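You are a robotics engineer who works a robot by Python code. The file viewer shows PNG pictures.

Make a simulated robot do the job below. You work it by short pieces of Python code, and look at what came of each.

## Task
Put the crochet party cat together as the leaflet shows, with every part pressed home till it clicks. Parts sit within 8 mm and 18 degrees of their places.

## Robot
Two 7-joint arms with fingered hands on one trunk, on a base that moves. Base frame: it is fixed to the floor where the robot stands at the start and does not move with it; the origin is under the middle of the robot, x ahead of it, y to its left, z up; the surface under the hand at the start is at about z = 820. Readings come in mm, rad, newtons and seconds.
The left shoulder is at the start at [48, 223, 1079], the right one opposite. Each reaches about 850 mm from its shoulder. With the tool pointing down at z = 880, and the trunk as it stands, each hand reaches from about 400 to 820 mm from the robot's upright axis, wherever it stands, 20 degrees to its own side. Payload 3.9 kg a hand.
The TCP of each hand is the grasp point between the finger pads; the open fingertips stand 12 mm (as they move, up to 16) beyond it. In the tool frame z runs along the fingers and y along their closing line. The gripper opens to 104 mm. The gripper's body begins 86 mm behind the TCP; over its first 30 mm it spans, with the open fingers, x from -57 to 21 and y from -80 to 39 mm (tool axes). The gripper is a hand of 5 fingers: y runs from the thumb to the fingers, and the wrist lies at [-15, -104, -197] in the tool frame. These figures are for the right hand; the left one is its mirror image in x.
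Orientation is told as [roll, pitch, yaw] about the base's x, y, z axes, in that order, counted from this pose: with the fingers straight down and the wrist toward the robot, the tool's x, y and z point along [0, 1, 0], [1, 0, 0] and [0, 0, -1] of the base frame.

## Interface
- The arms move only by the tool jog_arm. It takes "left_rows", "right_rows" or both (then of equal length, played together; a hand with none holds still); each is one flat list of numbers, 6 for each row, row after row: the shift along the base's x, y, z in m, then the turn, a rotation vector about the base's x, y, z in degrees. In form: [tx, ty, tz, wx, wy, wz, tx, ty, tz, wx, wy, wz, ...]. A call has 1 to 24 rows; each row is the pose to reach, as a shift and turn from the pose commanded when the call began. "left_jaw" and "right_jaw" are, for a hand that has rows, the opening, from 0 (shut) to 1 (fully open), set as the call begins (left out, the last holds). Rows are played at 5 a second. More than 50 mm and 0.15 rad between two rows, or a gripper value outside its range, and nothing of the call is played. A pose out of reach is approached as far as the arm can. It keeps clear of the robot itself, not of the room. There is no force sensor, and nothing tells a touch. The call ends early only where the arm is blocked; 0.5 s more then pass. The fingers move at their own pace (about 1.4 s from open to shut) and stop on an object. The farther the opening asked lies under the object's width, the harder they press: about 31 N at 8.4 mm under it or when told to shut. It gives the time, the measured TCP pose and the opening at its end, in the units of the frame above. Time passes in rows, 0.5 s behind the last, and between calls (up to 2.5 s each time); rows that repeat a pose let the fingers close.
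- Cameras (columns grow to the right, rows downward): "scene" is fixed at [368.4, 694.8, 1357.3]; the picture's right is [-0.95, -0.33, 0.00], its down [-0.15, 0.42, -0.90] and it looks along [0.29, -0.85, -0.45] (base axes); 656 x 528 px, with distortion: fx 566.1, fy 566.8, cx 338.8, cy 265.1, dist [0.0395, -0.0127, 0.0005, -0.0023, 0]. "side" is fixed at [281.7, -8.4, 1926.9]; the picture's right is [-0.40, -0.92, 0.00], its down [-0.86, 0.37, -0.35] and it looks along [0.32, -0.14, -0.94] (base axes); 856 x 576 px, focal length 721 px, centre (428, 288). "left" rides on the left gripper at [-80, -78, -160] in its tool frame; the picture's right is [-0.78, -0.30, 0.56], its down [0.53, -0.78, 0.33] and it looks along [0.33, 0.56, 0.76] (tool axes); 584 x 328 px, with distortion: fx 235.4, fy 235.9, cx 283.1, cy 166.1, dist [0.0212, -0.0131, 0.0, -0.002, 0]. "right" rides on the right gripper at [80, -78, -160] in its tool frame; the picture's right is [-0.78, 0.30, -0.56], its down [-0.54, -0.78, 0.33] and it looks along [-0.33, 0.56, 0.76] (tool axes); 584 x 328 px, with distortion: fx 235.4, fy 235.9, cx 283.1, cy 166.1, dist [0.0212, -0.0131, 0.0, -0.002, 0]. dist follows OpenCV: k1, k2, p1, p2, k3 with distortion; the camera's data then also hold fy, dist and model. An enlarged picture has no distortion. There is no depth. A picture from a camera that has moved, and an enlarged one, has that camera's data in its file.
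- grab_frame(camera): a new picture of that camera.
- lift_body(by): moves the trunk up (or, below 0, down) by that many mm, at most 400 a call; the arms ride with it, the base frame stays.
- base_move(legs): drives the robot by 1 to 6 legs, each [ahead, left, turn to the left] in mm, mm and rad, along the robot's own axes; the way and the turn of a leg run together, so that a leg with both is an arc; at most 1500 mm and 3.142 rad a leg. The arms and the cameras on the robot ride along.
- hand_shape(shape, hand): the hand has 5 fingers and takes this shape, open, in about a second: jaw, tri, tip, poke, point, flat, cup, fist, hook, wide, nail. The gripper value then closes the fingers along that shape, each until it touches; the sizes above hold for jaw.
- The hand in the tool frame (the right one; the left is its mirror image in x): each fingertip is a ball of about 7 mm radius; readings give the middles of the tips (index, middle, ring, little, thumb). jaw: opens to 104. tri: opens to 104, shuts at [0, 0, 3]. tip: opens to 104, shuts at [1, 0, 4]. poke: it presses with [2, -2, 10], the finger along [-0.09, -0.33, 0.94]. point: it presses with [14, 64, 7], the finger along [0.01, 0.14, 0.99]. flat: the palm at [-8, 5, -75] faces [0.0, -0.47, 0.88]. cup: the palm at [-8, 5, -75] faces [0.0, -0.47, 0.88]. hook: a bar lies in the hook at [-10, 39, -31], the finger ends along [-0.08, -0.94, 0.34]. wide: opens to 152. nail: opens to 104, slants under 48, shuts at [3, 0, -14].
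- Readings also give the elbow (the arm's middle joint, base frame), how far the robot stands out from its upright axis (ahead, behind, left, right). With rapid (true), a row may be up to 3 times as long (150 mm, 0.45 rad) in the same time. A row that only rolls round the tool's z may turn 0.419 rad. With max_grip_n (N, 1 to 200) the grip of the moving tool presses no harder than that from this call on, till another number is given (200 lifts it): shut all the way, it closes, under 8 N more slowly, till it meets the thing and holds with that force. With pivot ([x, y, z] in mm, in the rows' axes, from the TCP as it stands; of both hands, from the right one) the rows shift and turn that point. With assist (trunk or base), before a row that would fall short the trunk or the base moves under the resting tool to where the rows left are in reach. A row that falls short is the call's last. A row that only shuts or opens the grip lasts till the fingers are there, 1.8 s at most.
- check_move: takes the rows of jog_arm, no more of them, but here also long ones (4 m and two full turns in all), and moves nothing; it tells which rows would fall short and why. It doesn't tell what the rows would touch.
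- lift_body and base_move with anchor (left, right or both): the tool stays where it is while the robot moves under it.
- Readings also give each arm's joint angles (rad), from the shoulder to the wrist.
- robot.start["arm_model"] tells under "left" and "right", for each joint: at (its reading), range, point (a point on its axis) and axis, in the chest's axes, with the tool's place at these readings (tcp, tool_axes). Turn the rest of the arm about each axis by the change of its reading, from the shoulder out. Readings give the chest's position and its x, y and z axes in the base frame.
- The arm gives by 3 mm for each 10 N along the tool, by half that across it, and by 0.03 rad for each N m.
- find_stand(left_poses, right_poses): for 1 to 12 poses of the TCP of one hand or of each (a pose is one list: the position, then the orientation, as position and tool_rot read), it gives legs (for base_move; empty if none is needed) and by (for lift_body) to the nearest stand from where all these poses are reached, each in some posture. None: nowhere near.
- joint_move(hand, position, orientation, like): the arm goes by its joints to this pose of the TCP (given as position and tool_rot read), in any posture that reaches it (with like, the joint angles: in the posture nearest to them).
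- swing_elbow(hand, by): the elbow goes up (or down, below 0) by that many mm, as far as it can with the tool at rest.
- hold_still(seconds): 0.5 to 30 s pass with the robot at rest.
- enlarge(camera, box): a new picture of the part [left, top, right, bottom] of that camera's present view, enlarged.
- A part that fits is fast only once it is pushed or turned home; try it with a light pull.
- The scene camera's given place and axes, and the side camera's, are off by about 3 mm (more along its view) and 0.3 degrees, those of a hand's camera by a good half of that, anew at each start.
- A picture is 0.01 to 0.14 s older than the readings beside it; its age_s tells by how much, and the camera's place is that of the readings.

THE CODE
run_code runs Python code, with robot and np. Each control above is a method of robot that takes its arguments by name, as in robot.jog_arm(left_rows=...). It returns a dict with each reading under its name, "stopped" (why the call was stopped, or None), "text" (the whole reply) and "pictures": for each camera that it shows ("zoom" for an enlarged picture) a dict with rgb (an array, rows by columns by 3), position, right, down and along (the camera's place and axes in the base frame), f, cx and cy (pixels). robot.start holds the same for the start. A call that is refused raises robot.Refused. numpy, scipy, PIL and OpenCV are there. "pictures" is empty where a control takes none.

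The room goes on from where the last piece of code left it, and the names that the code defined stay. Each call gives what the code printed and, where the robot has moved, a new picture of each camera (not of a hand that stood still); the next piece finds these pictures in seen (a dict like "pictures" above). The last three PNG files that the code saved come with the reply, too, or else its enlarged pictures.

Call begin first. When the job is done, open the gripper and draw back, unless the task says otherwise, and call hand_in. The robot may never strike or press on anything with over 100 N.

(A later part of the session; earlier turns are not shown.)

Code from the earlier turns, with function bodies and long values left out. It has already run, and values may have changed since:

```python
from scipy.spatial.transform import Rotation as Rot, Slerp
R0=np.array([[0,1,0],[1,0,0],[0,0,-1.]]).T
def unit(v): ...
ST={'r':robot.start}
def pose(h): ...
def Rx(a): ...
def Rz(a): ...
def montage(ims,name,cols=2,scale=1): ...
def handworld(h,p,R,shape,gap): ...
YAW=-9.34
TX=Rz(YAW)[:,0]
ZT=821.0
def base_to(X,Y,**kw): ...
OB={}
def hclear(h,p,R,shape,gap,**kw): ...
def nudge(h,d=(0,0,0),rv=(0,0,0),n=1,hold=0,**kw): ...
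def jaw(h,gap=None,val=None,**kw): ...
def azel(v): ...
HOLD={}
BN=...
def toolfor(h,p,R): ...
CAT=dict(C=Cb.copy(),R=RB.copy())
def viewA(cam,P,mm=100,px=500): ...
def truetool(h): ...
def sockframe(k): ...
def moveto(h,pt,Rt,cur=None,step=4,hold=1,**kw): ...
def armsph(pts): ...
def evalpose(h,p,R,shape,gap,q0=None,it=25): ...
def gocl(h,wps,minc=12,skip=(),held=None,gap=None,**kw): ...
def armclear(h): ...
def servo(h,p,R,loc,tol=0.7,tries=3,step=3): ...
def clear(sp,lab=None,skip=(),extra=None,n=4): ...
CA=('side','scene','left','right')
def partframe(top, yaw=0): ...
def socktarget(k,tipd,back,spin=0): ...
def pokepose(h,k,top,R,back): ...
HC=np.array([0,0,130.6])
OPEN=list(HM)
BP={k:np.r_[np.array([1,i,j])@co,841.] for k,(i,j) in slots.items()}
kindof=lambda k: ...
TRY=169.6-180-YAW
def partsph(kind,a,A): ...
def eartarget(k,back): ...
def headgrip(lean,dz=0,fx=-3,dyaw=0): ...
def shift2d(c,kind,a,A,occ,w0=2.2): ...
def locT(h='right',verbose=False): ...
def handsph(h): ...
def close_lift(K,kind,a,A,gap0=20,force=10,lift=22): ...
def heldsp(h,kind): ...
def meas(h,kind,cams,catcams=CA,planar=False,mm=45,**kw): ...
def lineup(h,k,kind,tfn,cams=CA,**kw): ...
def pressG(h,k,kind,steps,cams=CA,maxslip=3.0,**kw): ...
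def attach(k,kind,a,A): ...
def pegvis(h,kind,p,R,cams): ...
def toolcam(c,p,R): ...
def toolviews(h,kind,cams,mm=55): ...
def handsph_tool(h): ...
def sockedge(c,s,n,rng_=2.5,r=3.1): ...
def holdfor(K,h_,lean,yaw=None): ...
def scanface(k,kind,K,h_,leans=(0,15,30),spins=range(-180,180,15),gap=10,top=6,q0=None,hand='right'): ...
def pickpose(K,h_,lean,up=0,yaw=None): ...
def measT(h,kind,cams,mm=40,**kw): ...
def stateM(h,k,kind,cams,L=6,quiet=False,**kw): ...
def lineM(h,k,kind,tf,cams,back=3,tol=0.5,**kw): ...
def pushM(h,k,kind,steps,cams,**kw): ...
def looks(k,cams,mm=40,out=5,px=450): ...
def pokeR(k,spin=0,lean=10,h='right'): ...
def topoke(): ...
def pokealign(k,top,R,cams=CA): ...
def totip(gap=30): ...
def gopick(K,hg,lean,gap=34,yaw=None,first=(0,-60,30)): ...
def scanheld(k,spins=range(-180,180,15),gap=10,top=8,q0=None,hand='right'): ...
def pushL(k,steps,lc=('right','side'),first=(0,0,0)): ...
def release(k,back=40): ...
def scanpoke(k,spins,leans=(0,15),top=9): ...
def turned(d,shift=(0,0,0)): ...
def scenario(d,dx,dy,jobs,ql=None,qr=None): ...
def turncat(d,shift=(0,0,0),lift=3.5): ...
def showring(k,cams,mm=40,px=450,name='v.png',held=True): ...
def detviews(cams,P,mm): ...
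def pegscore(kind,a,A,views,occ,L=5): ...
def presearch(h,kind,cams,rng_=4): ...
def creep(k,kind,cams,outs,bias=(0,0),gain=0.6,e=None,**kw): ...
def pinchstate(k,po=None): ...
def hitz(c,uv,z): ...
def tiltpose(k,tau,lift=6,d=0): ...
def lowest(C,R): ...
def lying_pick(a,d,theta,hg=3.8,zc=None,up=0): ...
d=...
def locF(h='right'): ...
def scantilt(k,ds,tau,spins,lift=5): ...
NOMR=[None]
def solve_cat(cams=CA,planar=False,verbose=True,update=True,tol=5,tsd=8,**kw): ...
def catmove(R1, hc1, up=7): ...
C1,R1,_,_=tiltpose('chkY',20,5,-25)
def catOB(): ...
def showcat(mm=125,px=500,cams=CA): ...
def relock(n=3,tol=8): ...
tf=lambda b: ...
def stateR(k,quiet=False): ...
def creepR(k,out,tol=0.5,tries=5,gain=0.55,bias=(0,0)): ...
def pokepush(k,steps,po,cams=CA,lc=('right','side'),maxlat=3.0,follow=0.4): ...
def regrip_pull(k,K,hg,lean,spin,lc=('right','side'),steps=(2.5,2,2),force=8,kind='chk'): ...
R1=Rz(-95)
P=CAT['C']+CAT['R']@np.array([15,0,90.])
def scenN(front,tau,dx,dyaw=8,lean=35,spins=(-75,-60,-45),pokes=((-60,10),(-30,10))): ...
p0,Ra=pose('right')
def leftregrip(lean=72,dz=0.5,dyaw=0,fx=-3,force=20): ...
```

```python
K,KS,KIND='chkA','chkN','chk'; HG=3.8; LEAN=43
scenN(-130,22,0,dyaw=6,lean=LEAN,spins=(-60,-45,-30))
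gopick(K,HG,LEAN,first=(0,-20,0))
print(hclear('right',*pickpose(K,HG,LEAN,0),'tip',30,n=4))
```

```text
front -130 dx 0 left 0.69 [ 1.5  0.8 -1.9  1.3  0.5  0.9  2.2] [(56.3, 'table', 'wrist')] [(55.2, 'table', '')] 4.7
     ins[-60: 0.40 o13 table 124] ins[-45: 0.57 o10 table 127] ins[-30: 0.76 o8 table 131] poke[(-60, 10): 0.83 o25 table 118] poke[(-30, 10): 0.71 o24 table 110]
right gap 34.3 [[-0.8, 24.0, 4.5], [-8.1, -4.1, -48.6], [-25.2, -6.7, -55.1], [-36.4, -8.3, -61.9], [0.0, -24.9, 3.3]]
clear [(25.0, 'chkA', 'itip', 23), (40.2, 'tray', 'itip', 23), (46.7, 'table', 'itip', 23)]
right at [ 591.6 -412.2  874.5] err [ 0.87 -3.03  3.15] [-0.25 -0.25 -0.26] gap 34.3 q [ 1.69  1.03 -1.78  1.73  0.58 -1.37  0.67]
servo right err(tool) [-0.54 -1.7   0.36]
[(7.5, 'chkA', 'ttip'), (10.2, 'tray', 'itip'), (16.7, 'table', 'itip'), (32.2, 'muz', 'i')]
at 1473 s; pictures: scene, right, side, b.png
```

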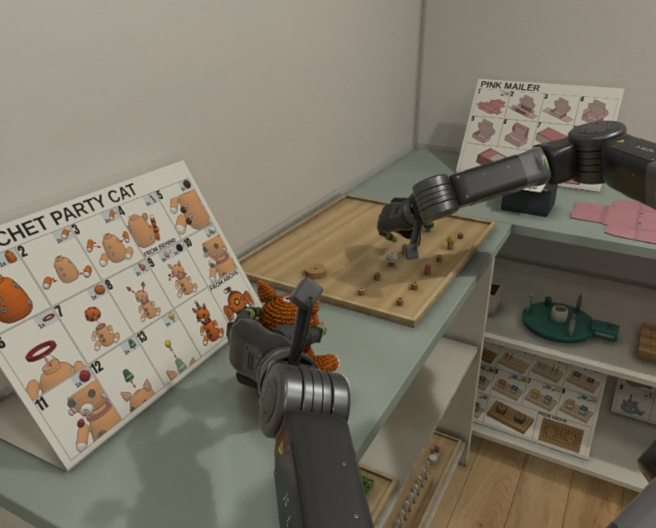

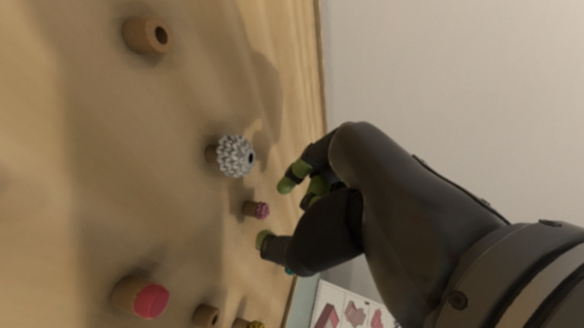

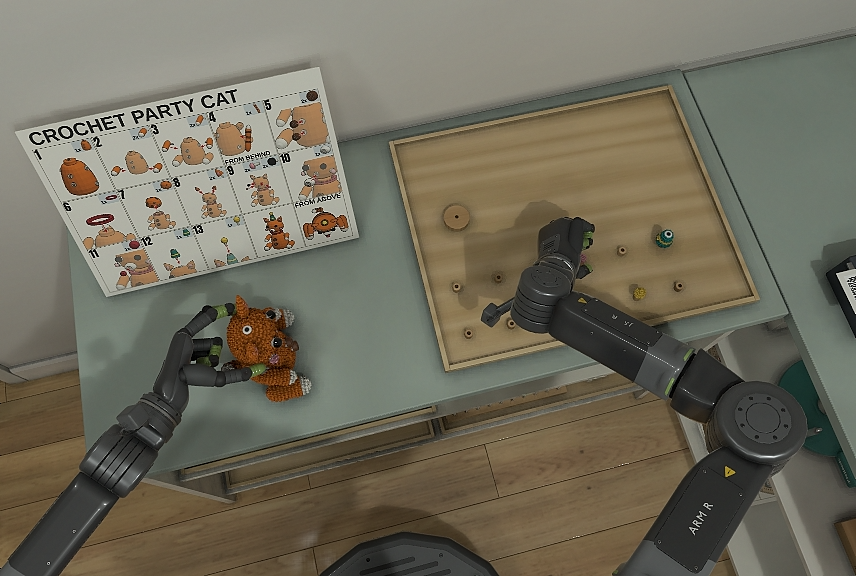

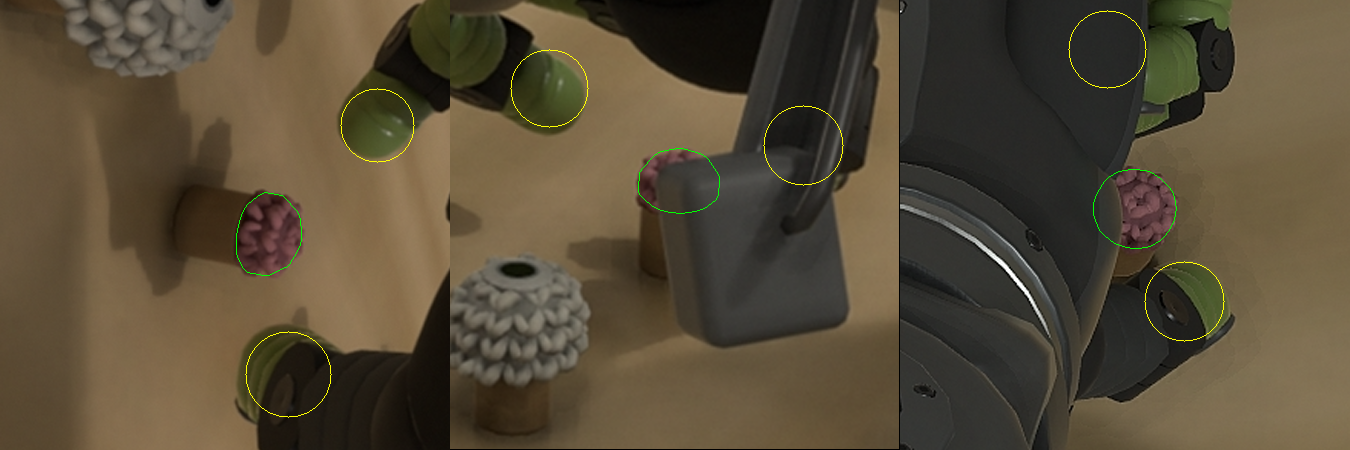

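```python
servo('right',*pickpose(K,HG,LEAN,0),locT,tries=4)
close_lift(K,KIND,*partframe(BP[K],TRY),gap0=22,force=10)
```

```text
servo right err(tool) [ 0.51 -0.25 -0.15]
right gap 22.4 [[0.5, 18.6, 3.9], [-8.1, -4.1, -48.6], [-23.9, -7.2, -55.2], [-36.4, -8.3, -61.9], [-0.3, -18.4, 3.2]]
right gap 13.0 [[1.0, 11.5, 4.4], [-8.2, -4.3, -50.9], [-24.5, -7.3, -60.1], [-36.4, -7.0, -66.4], [-0.2, -12.5, 2.1]]
right gap 12.4 [[0.8, 12.6, 2.7], [-7.9, -2.6, -57.7], [-24.9, -5.4, -64.5], [-36.3, -5.3, -69.9], [-0.2, -11.9, 1.3]]
[ 2.5  -0.23  6.07] [0.68 0.   0.73]
13.5
at 1480 s; pictures: scene, right, side, b.png
```

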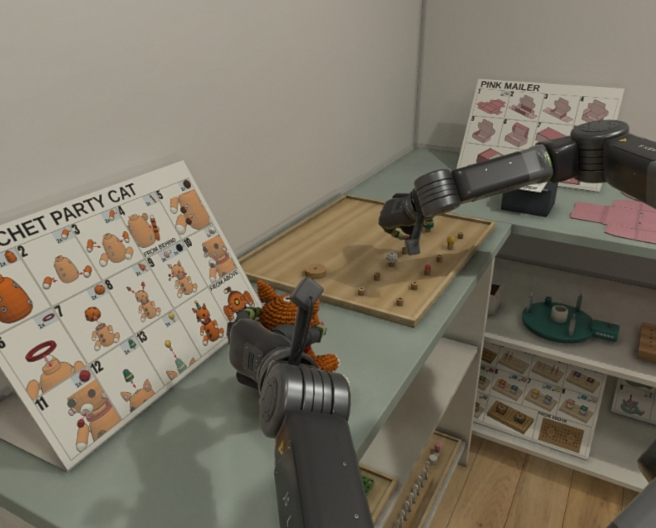

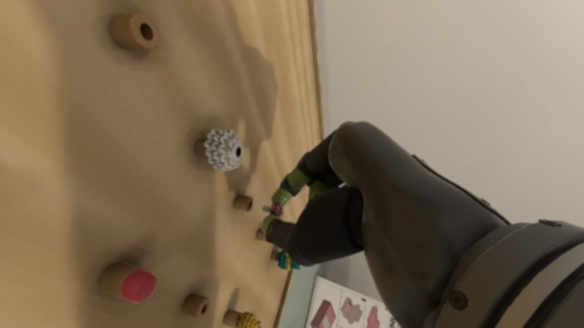

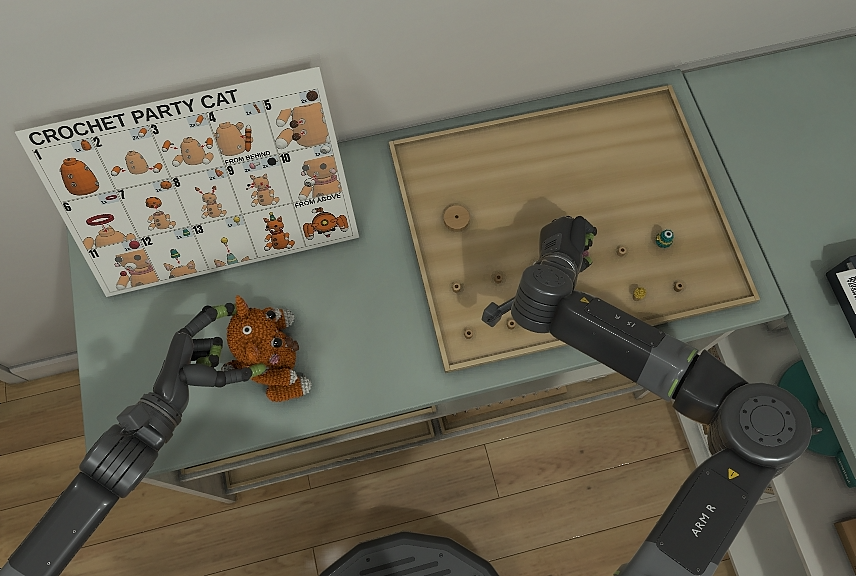

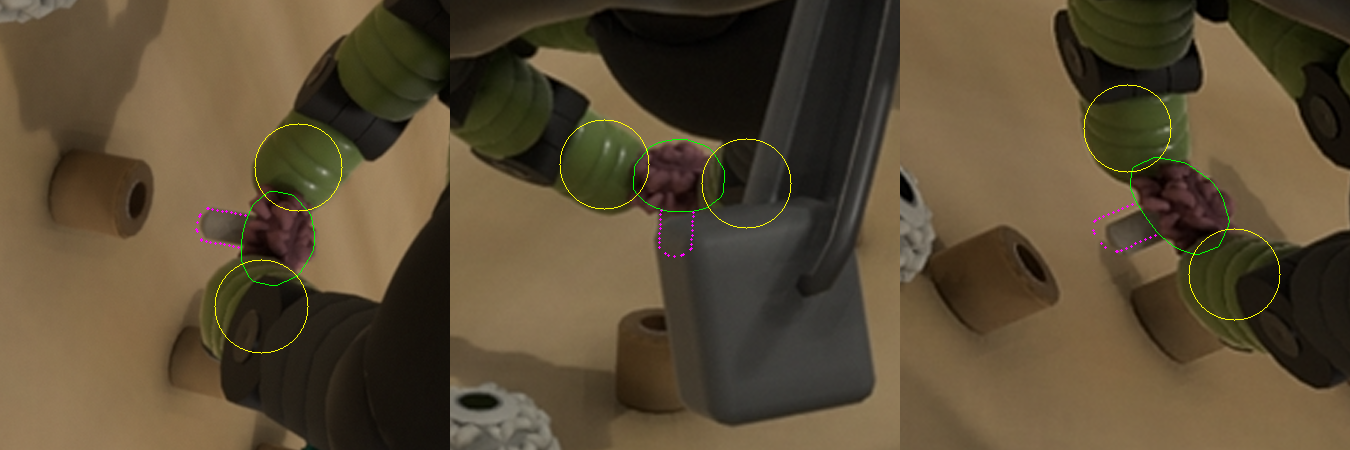

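```python
p0,Ra=pose('right'); Rs=Rz(YAW+5)@Rx(-62)@R0
gocl('right',[(p0+[0,0,70],Ra),(np.array([660,-70,990.]),Rs)],held=heldsp('right',KIND))
solve_cat(CA,verbose=False); d=-130-azel(CAT['R'][:,0])[0]
C1,R1,_,_=tiltpose('chkN',23,5,d)
catmove(R1,C1+R1@HC,up=6); relock(3); catOB(); print(azel(CAT['R']@BN['chkN']),np.degrees(Rot.from_matrix(CAT['R']@R1.T).as_rotvec()),lowest(CAT['C'],CAT['R'])); showcat()
```

```text
clear [(-18.1, 'body', 'cam', 20), (-1.8, 'other', 'cam', 21), (30.0, 'chkA', 'held', 0)]
Traceback (most recent call last):
  File "code275", line 2, in <module>
    gocl('right',[(p0+[0,0,70],Ra),(np.array([660,-70,990.]),Rs)],held=heldsp('right',KIND))
    ~~~~^^^^^^^^^^^^^^^^^^^^^^^^^^^^^^^^^^^^^^^^^^^^^^^^^^^^^^^^^^^^^^^^^^^^^^^^^^^^^^^^^^^^
  File "code52", line 17, in gocl
    if c[0][0]<minc: raise Short('clearance')
                     ^^^^^^^^^^^^^^^^^^^^^^^^
Short: clearance
at 1480 s; pictures: none, as the robot has not moved
```

```python
gocl('right',[(p0+[0,0,80],Ra)],held=heldsp('right',KIND))
solve_cat(CA,verbose=False); d=-130-azel(CAT['R'][:,0])[0]
C1,R1,_,_=tiltpose('chkN',23,5,d)
catmove(R1,C1+R1@HC,up=6); relock(3); catOB(); print(azel(CAT['R']@BN['chkN']),np.degrees(Rot.from_matrix(CAT['R']@R1.T).as_rotvec()),lowest(CAT['C'],CAT['R'])); showcat(cams=('side','scene','left'))
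```

```text
clear [(32.5, 'chkA', 'held', 0), (46.0, 'tray', 'held', 0), (52.5, 'table', 'held', 0)]
right at [ 589.7 -413.7  947.3] err [ 2.3 -1.2  1.6] [0. 0. 0.] gap 13.3 q [ 1.79  1.04 -1.7   1.75  0.67 -1.46  0.54]
[(26.3, 'table', 'arm', 10), (125.1, 'leaflet', 'palm', 10), (253.9, 'scenecam', 'arm', 2)] every row is in reach
left at [642.3 111.7 959.1] err [-0.14 -0.94 -2.18] [ 0.33 -0.25  0.29] gap 77.0 q [ 0.79  0.54 -0.53  1.34  2.37 -1.01 -0.13]
obj 0 [650.33  59.26 834.05] yaw -131.8 tilt [-5.37 19.53] moved [ 3.5   4.84 -2.26] {'side': ['hat', 'muz', 'eyeYc', 'eyeNc'], 'scene': ['hat'], 'left': ['hat']}
rms 0.06
obj 0 [650.95  58.82 834.32] yaw -131.9 tilt [-5.59 19.69] moved [ 0.62 -0.44  0.27] {'side': ['hat', 'muz', 'eyeYc', 'eyeNc'], 'scene': ['hat'], 'left': ['hat']}
rms 0.03
obj 0 [650.77  58.95 834.25] yaw -131.9 tilt [-5.53 19.65] moved [-0.18  0.13 -0.07] {'side': ['hat', 'muz', 'eyeYc', 'eyeNc'], 'scene': ['hat'], 'left': ['hat']}
rms 0.03
[-80.1  12.3] [ 2.2  -1.76  0.41] (np.float64(2.9), array([  0., -58.,  23.]), np.float64(14.5))
at 1488 s; pictures: scene, right, left, side, v.png
```

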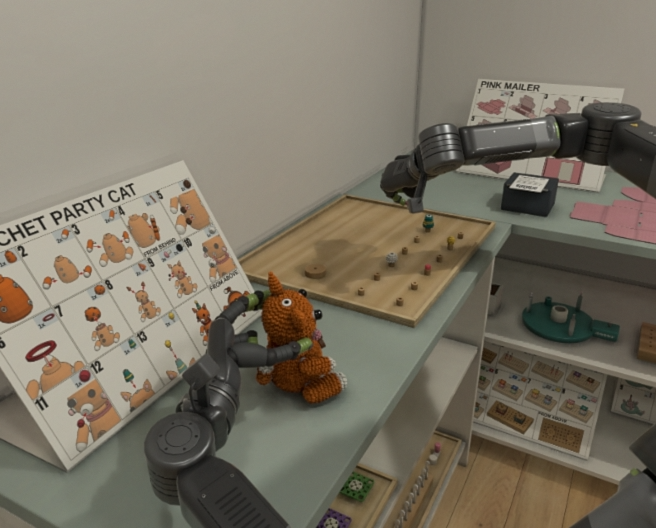

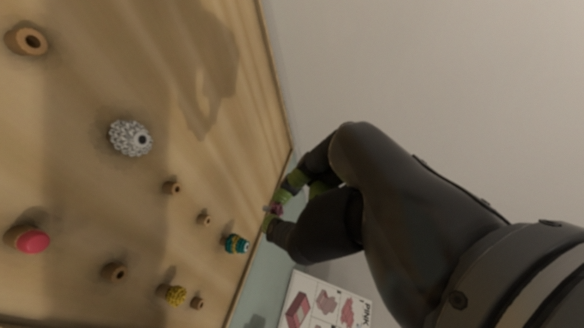

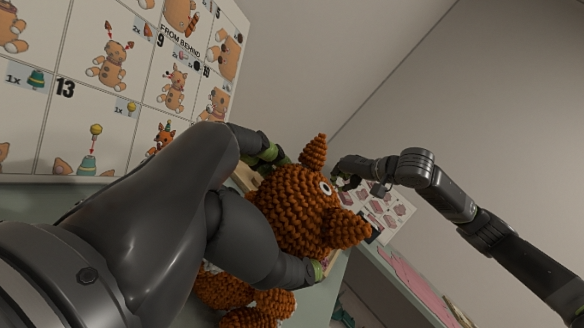

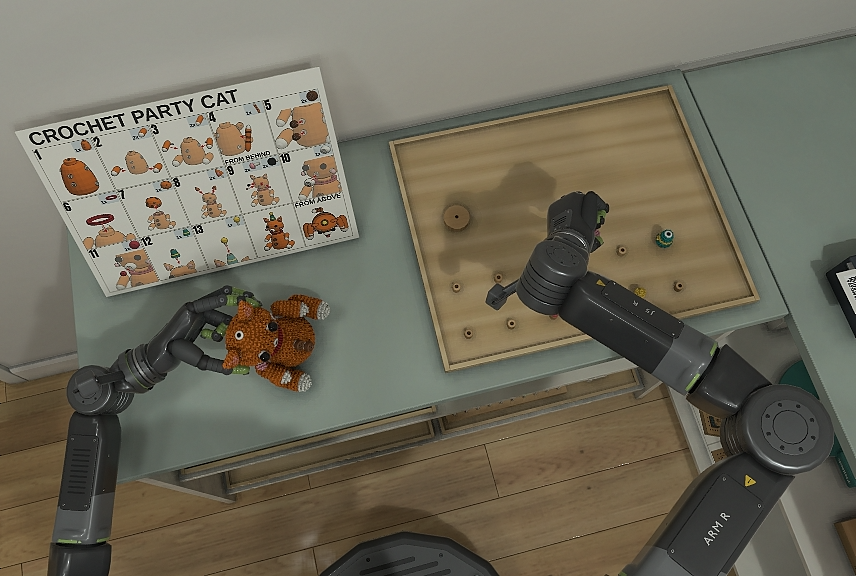

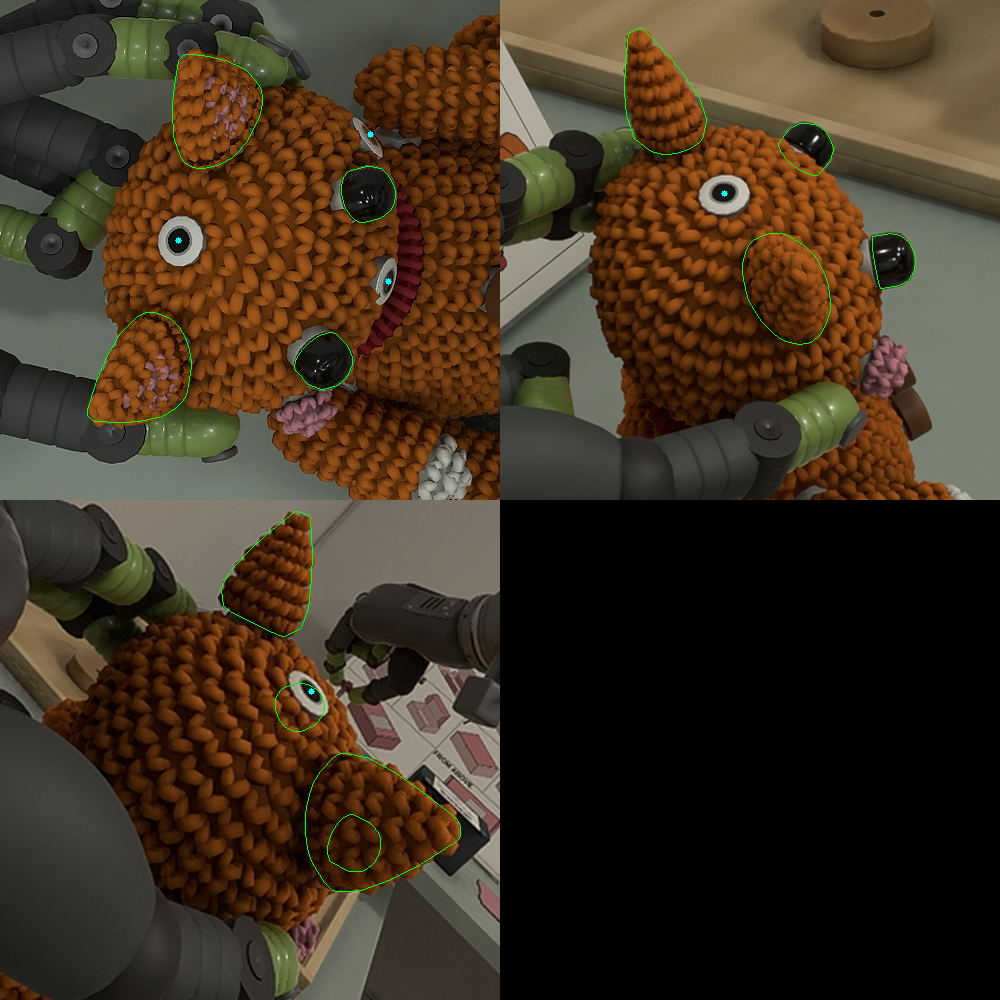

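```python
print(armclear('left'))
scanheld(KS,(-60,-45,-30,-15))
SPIN=-40
tf=lambda b:socktarget(KS,9.3,b,SPIN)
gocl('right',[toolfor('right',*tf(80))],held=heldsp('right',KIND))
relock(1); catOB()
gocl('right',[toolfor('right',*tf(24))],held=heldsp('right',KIND))
solve_cat(CA); presearch('right',KIND,('right','side','scene'),rng_=2.4)
stateM('right',KS,KIND,('right','side','scene'),ws=0.2,wd=6); stateM('right',KS,KIND,('right','side','scene'),ws=0.2,wd=6)
```

```text
(35.6, 'table', '')
chkN -60 0.4 (6.6, 'body', 'ttip') other(open) 13.1 (156.2, 'body') [ 1.7  0.1 -1.3  0.8  1.8 -1.6  0.9] [-0.61  0.52 -0.6 ] {'side': 2.0, 'right': 3.8}
chkN -45 0.61 (3.7, 'body', 'ttip') other(open) 9.5 (159.6, 'body') [ 1.6  0.3 -1.3  1.1  1.7 -1.4  1. ] [-0.47  0.52 -0.72] {'side': 3.9, 'right': 3.8}
chkN -30 0.78 (2.5, 'body', 'ttip') other(open) 6.9 (164.5, 'body') [ 1.6  0.4 -1.3  1.4  1.5 -1.2  1. ] [-0.31  0.53 -0.79] {'side': 4.5, 'right': 3.8}
chkN -15 0.88 (3.3, 'body', 'ttip') other(open) 5.5 (162.8, 'body') [ 1.5  0.5 -1.2  1.6  1.4 -1.   0.9] [-0.13  0.55 -0.82] {'side': 4.5, 'right': 3.8}
clear [(63.1, 'body', 'itip', 19), (80.5, 'muz', 'held', 2), (89.3, 'other', 'held', 19)]
right at [673.  -21.7 986.4] err [-3.54 -3.16 -1.59] [0.19 0.32 0.11] gap 12.6 q [ 1.66  0.4  -1.24  1.09  1.7  -1.42  0.79]
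obj 0 [650.52  60.41 834.07] yaw -131.9 tilt [-5.32 19.47] moved [-0.25  1.47 -0.18] {'side': ['hat', 'muz', 'eyeYc', 'eyeNc'], 'scene': ['hat'], 'left': ['hat'], 'right': ['hat', 'chkN', 'eyeYc', 'eyeNc']}
rms 0.08
clear [(25.5, 'body', 'held', 2), (38.3, 'other', 'itip', 2), (135.5, 'table', 'itip', 2)]
right at [658.3  29.3 973. ] err [ 1.88  0.71 -0.39] [ 0.08 -0.33 -0.14] gap 12.6 q [ 1.66  0.36 -1.29  1.19  1.69 -1.36  0.92]
obj 0 [650.9   60.57 834.82] yaw -131.9 tilt [-5.57 19.42] moved [0.38 0.16 0.75] {'side': ['hat', 'muz', 'eyeYc', 'eyeNc'], 'scene': ['hat'], 'left': ['hat'], 'right': ['hat', 'chkN', 'eyeYc', 'eyeNc']}
rms 0.05
presearch [ 0.13 -2.4 ] 0.137 [ 0.6 -0.6  0. ]
chkN out/side/up [25.62 -1.33 -0.93] ang [-0.13 -4.1 ] | in hand: origin [ 3.04 -0.05  4.67] dir [0.64 0.03 0.77] gap 12.6 | head [638.24 104.84 957.04]
chkN out/side/up [25.64 -1.27 -1.1 ] ang [ 1.03 -8.13] | in hand: origin [ 3.33 -0.37  4.48] dir [0.59 0.09 0.8 ] gap 12.6 | head [638.24 104.85 957.03]
at 1493 s; pictures: scene, right, side, fit.png
```

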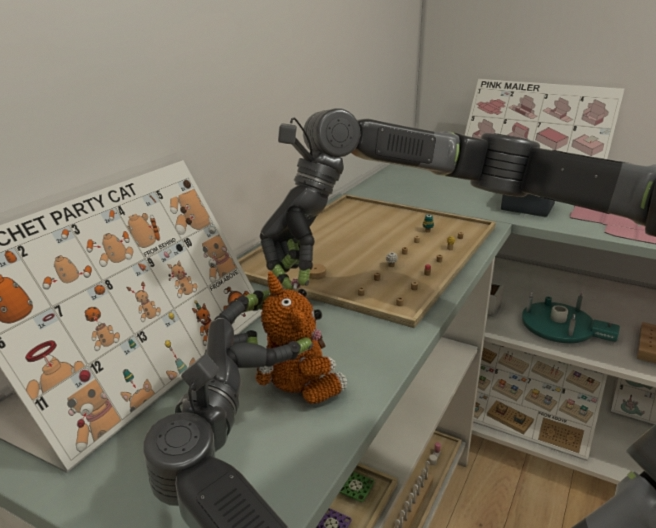

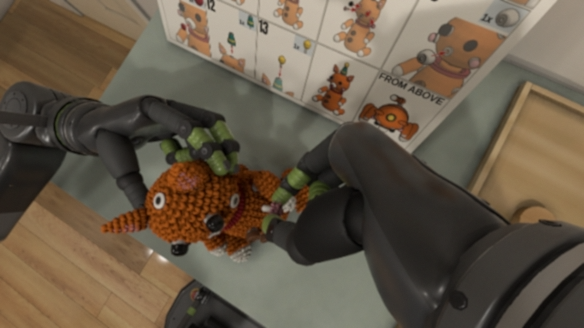

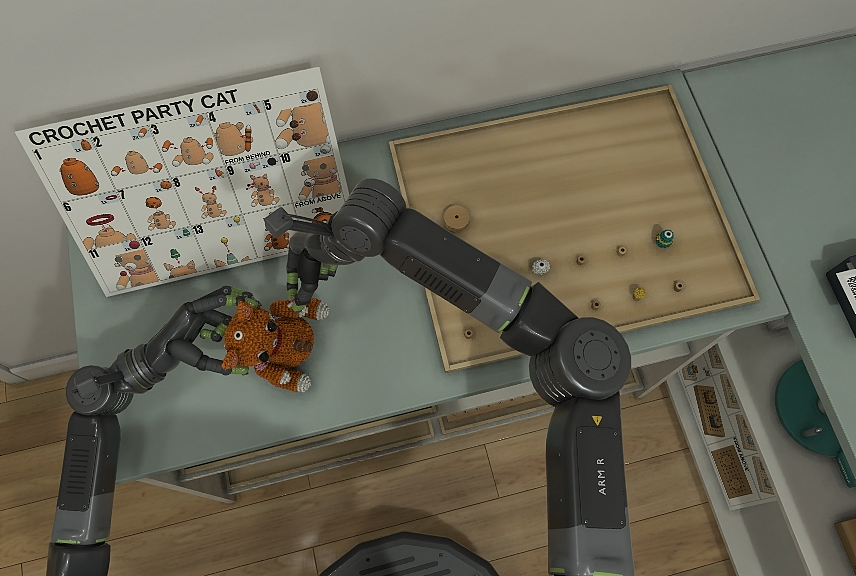

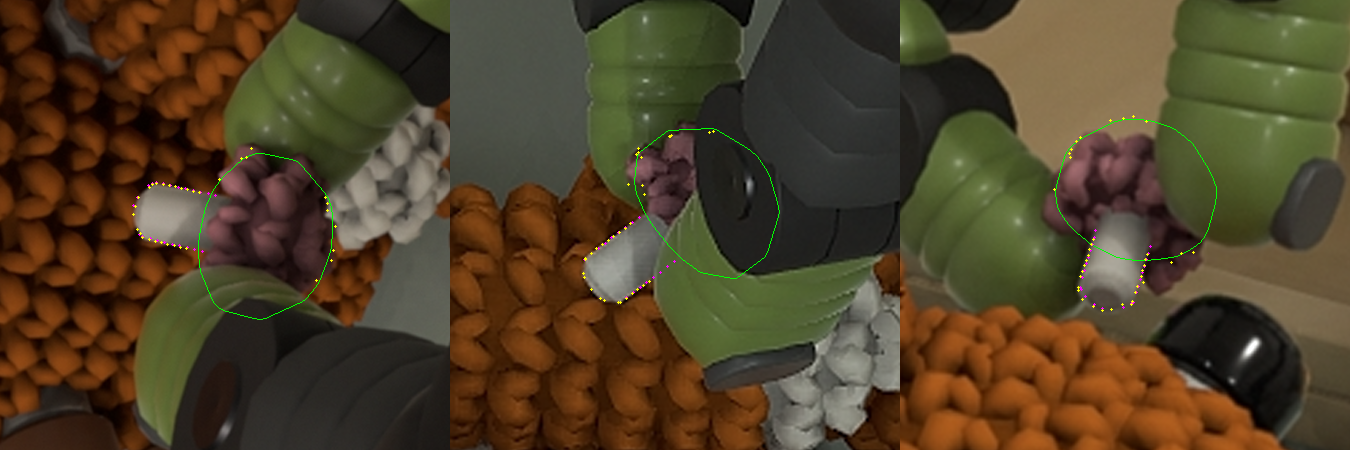

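```python
def setdir(d0):
    t,Q=HOLD['right']; tip=t+Q[:,1]*9.3; d0=unit(np.array(d0,float)); Q=Rot.from_rotvec(np.cross(Q[:,1],d0)).as_matrix()@Q; HOLD['right']=(tip-Q[:,1]*9.3,Q); print('tip',tip,Q[:,1])
setdir((0.67,0.01,0.74))
moveto('right',*toolfor('right',*tf(10)),step=4,hold=2)
H0=HOLD['right']; stateM('right',KS,KIND,('right','side','scene'),ws=0.1,wd=30); print(HOLD['right'][0]+HOLD['right'][1][:,1]*9.3)
e=creepR(KS,5,tol=1.0,tries=2); e=creepR(KS,2.2); showring(KS,('right','side'))
```

```text
tip [ 8.83  0.43 11.93] [0.67 0.01 0.74]
chkN out/side/up [12.15 -0.32  1.64] ang [-1.07 -0.6 ] | in hand: origin [2.87 0.09 4.74] dir [ 0.66 -0.    0.76] gap 12.6 | head [638.3  104.96 956.76]
[ 8.97  0.07 11.77]
chkN e [12.23 -0.25  1.82] ang [-1.08 -0.69] head [638.3  105.   956.74] gap 12.6
chkN e [5.56 0.17 0.06] ang [-1.09 -0.78] head [638.3  105.07 956.74] gap 13.9
chkN e [5.54 0.2  0.05] ang [-1.09 -0.82] head [638.28 105.08 956.73] gap 13.9
chkN e [4.66 0.   0.28] ang [-0.98 -0.76] head [638.23 105.08 956.76] gap 13.9
chkN e [2.43 0.15 0.13] ang [-1.08 -0.67] head [638.26 105.05 956.78] gap 13.9
at 1498 s; pictures: scene, right, side, fit.png, v.png
```

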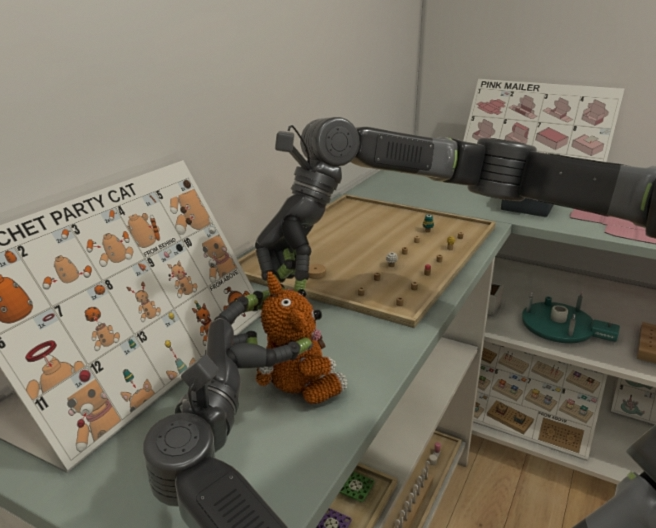

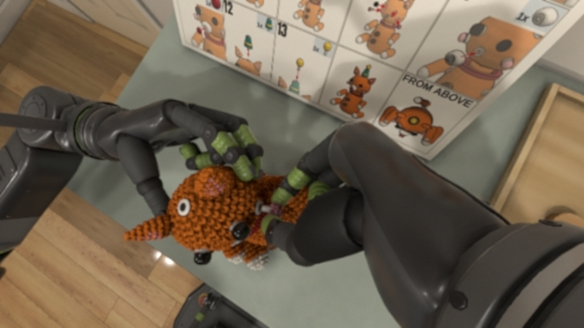

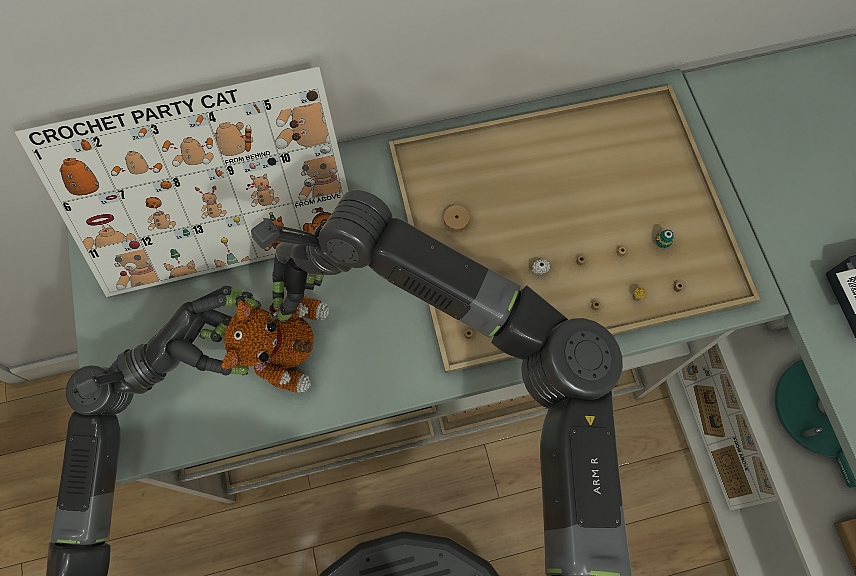

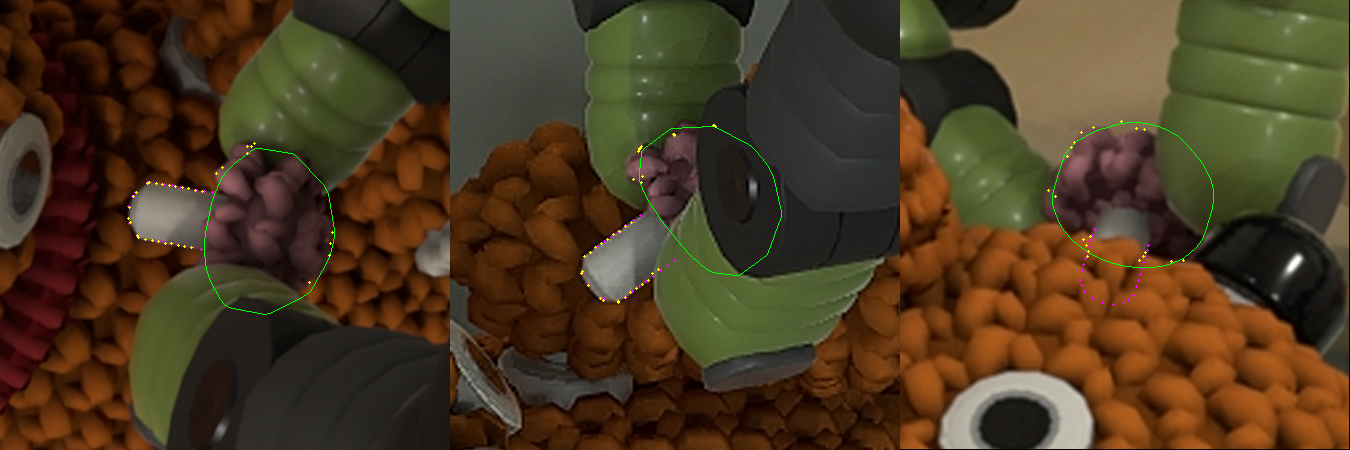

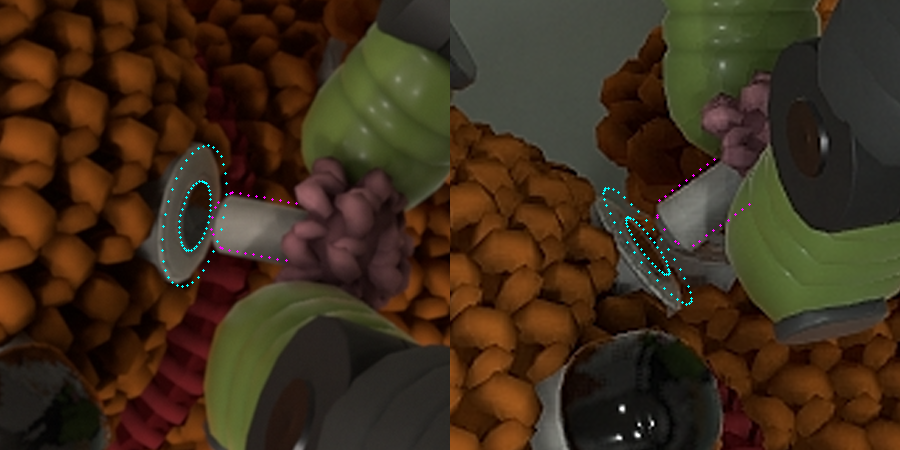

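```python
OPEN.remove(KS)
pushL(KS,[2,1.5,1.5,1.5,1.5,1.5])
```

```text
2 e(rigid) [-0.58  0.18 -0.97] head [638.29 105.07 956.78] gap 13.2
3.5 e(rigid) [-1.79  0.23 -0.46] head [638.77 104.94 956.82] gap 13.1
5.0 e(rigid) [-2.75 -0.15  0.04] head [638.16 105.18 956.85] gap 13.1
6.5 e(rigid) [-4.03 -0.5  -0.22] head [638.04 105.04 956.94] gap 13.1
8.0 e(rigid) [-5.17 -0.32 -0.02] head [638.15 105.19 956.77] gap 12.7
9.5 e(rigid) [-6.53 -0.02  0.81] head [638.13 105.35 957.07] gap 12.7
at 1502 s; pictures: scene, right, side, v.png
```

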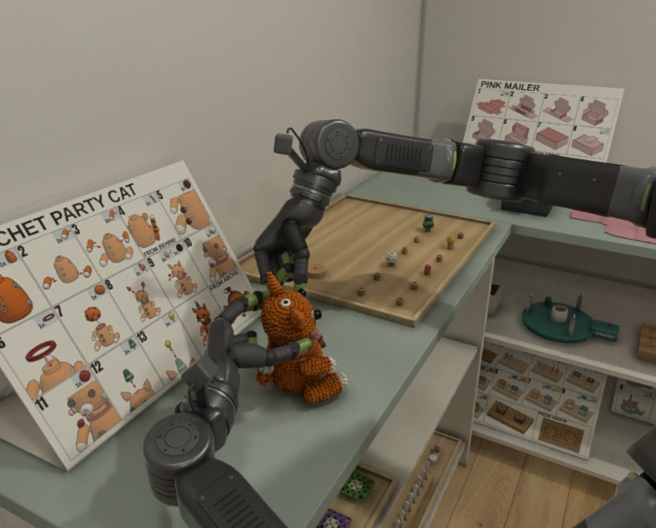

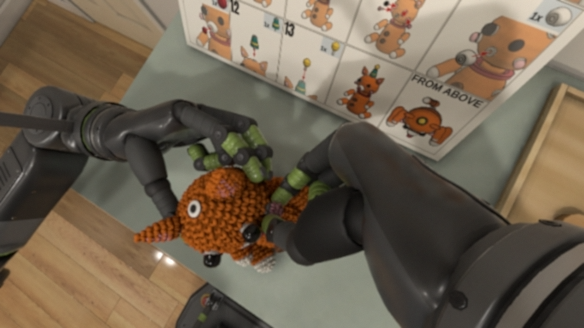

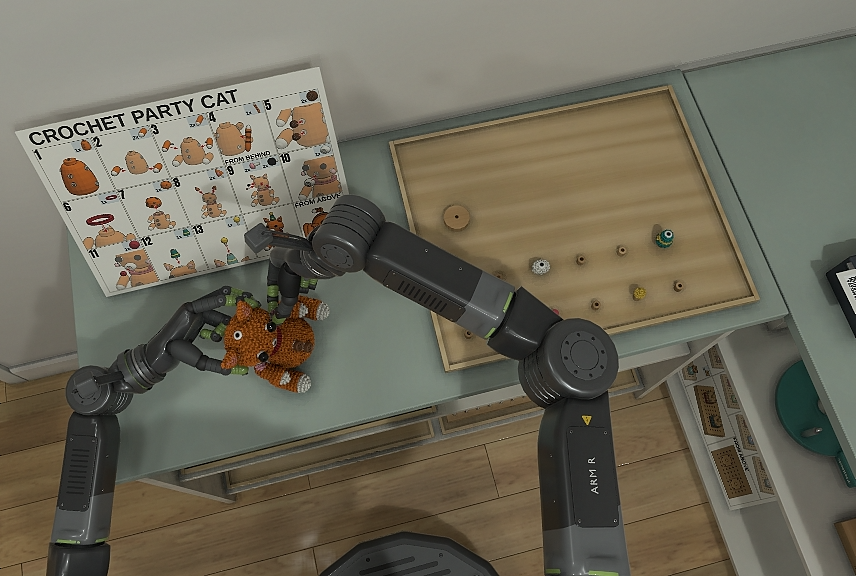

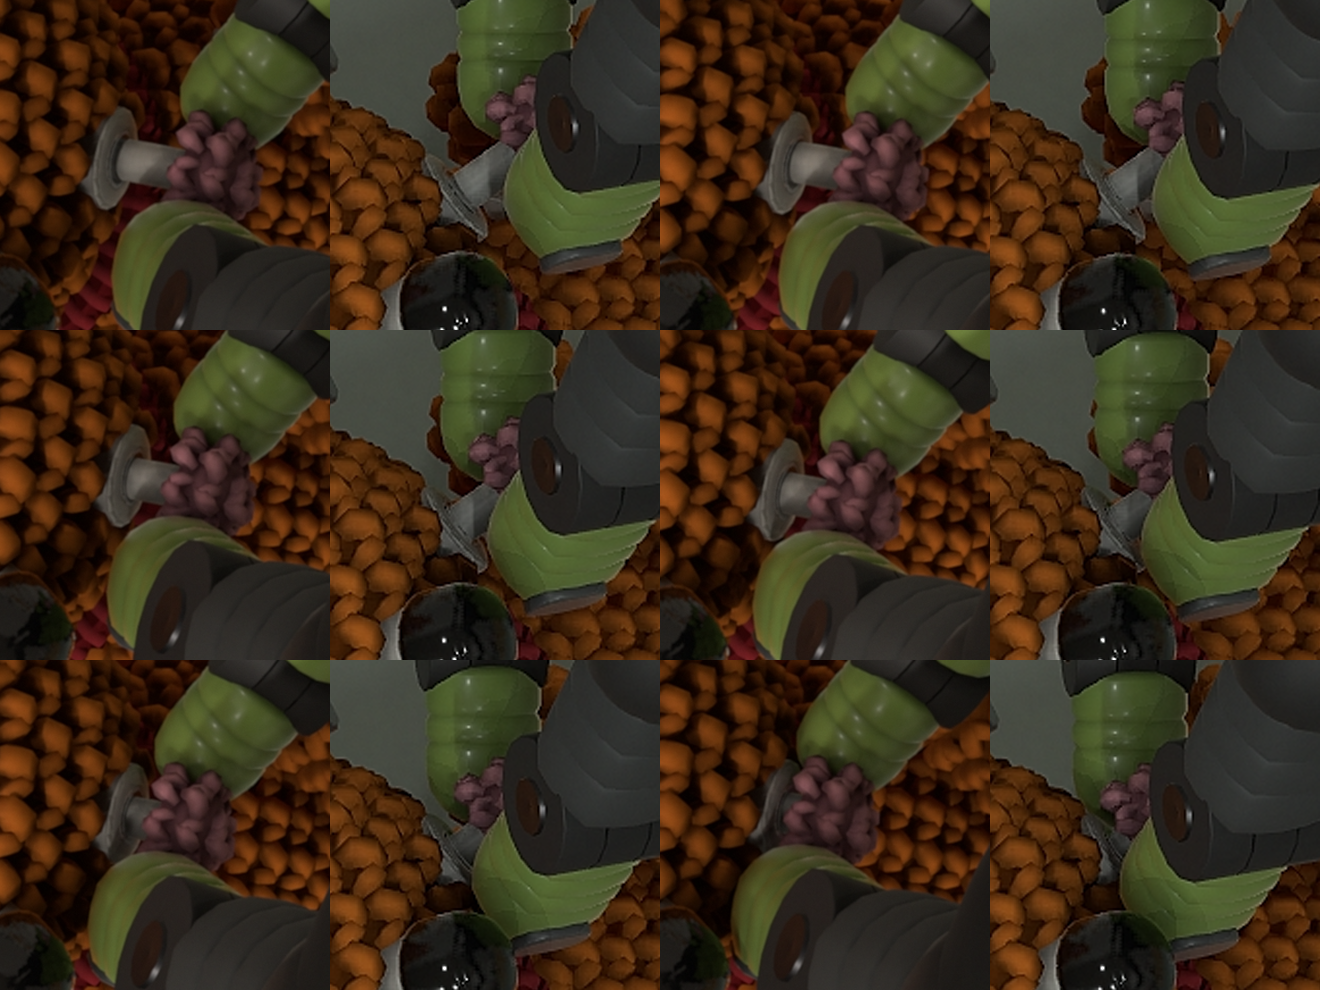

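```python
pushL(KS,[1.5])
n=sockframe(KS)[1][:,0]
jaw('right',gap=22,max_grip_n=8)
nudge('right',n*10,n=5,hold=1); nudge('right',n*35,n=4,hold=1)
solve_cat(CA); NOMR[0]=CAT['R'].copy(); attach(KS,'chk',*socktarget(KS,9.3,-7.5))
montage(looks(KS,('right','side')),'v.png',2)
print(azel(CAT['R']@BN[KS])); scanpoke(KS,(-60,-45,-30),leans=(10,))
```

```text
1.5 e(rigid) [-7.33  0.06  0.56] head [638.28 105.66 956.83] gap 12.7
right gap 21.2 [[0.7, 15.3, 4.0], [-7.5, -2.1, -59.2], [-25.0, -4.2, -66.3], [-36.6, -4.8, -69.5], [-0.3, -16.2, 2.2]]
obj 0 [649.87  61.   834.4 ] yaw -131.7 tilt [-5.17 19.24] moved [-0.54 -0.27 -0.21] {'side': ['hat', 'muz', 'eyeYc', 'eyeNc'], 'scene': ['hat'], 'left': ['hat'], 'right': ['hat', 'eyeNc']}
rms 0.04
[-80.1  11.8]
-60 10 0.0 0.89 [ 1.5  0.5 -1.3  1.6  1.4 -1.1  1.9] [ 0.01  0.88 -0.48] [(10.9, 'body', 'ttip'), (39.9, 'other', 'itip')] [(172.1, 'body', '')]
-45 10 0.0 0.77 [ 1.4  0.6 -1.2  1.7  1.2 -0.9  1.9] [ 0.08  0.9  -0.43] [(10.9, 'body', 'ttip'), (39.0, 'other', 'itip')] [(167.5, 'table', '')]
-30 10 0.0 0.71 [ 1.2  0.6 -1.1  1.8  1.  -0.7  1.8] [ 0.13  0.92 -0.37] [(10.9, 'body', 'ttip'), (38.3, 'other', 'itip')] [(142.8, 'rim', '')]
at 1507 s; pictures: scene, right, side, v.png
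```

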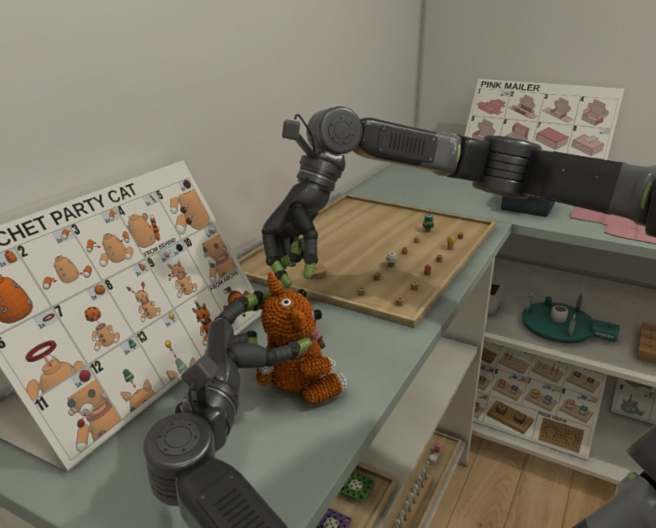

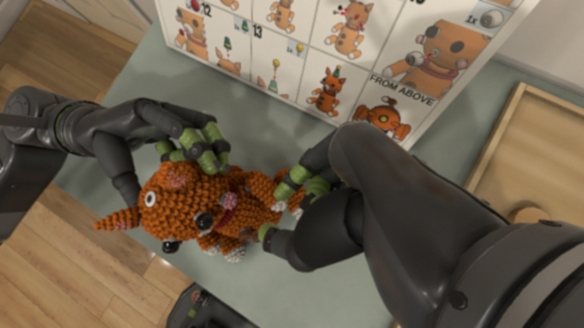

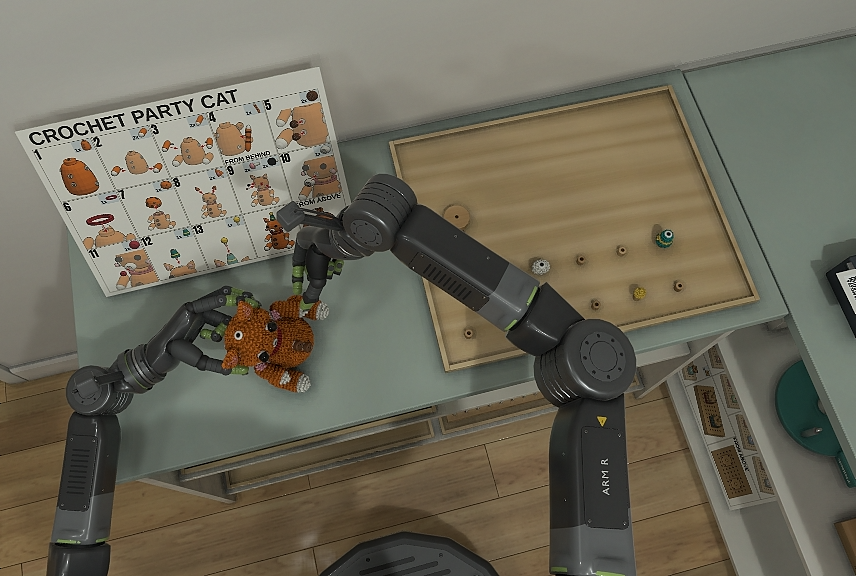

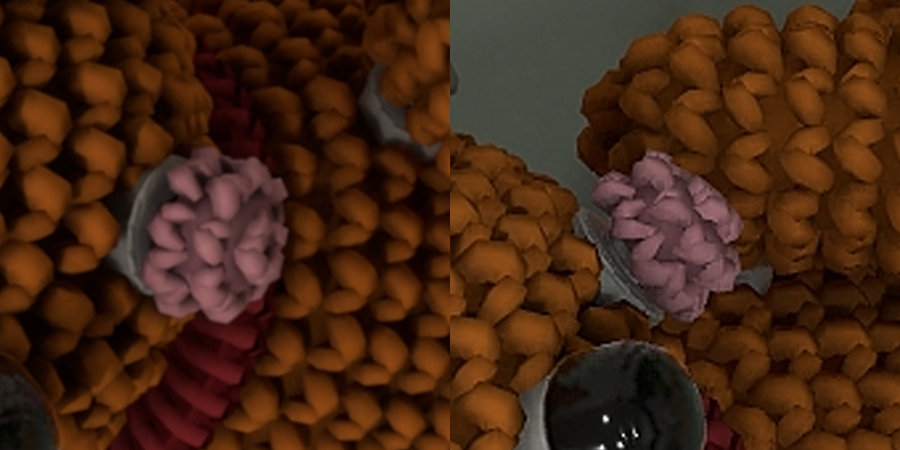

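```python
RP=pokeR(KS,-50,10); TOP=9+2
pp,_=pokepose('right',KS,TOP,RP,65)
gocl('right',[(pp+[0,0,20],RP)])
topoke()
gocl('right',[pokepose('right',KS,TOP,RP,18)],gap=0)
solve_cat(CA); NOMR[0]=CAT['R'].copy()
e,po=pokealign(KS,TOP,RP)
montage(looks(KS,('right','side'),mm=60,out=12),'v.png',2)
```

```text
clear [(38.3, 'body', 'itip', 0), (55.2, 'other', 'itip', 0), (139.9, 'table', 'itip', 0)]
right at [666.  -16.7 999.1] err [-1.72  0.76  1.07] [-0.17  0.24  0.08] gap 22.3 q [ 1.52  0.71 -1.23  1.64  1.49 -0.97  1.71]
point clear [(74.4, 'body', '')]
[ 2.1 -0.9  2.9]
clear [(15.8, 'body', 'ttip', 2), (41.8, 'other', 'itip', 2), (114.4, 'table', 'curl', 2)]
right at [656.3  29.6 971.7] err [ 0.03 -0.21 -1.11] [ 0.03 -0.08  0.02] gap 0.0 q [ 1.49  0.64 -1.27  1.7   1.35 -0.93  1.86]
obj 0 [650.04  60.58 834.51] yaw -131.8 tilt [-5.32 19.12] moved [ 0.17 -0.41  0.11] {'side': ['hat', 'muz', 'eyeYc', 'eyeNc'], 'scene': ['hat'], 'left': ['hat'], 'right': ['hat', 'muz', 'eyeYc', 'eyeNc']}
rms 0.03
ball [15.26 -1.55  1.58] cat [631.29 165.3  834.34] yaw -131.7 tilt [-5.07 19.26] other gave None tip [2.1, -0.9, 2.9]
ball [14.33 -1.37 -0.56] cat [631.19 164.81 834.47] yaw -131.8 tilt [-5.01 19.4 ] other gave None tip [2.1, -0.9, 2.9]
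ball [13.97 -1.21  0.73] cat [632.52 164.98 834.05] yaw -131.8 tilt [-5.63 19.48] other gave None tip [2.1, -0.9, 2.9]
ball [13.94 -1.12  0.48] cat [632.56 164.78 834.23] yaw -132.0 tilt [-5.6  19.54] other gave None tip [2.1, -0.9, 2.9]
at 1519 s; pictures: scene, right, side, v.png
```

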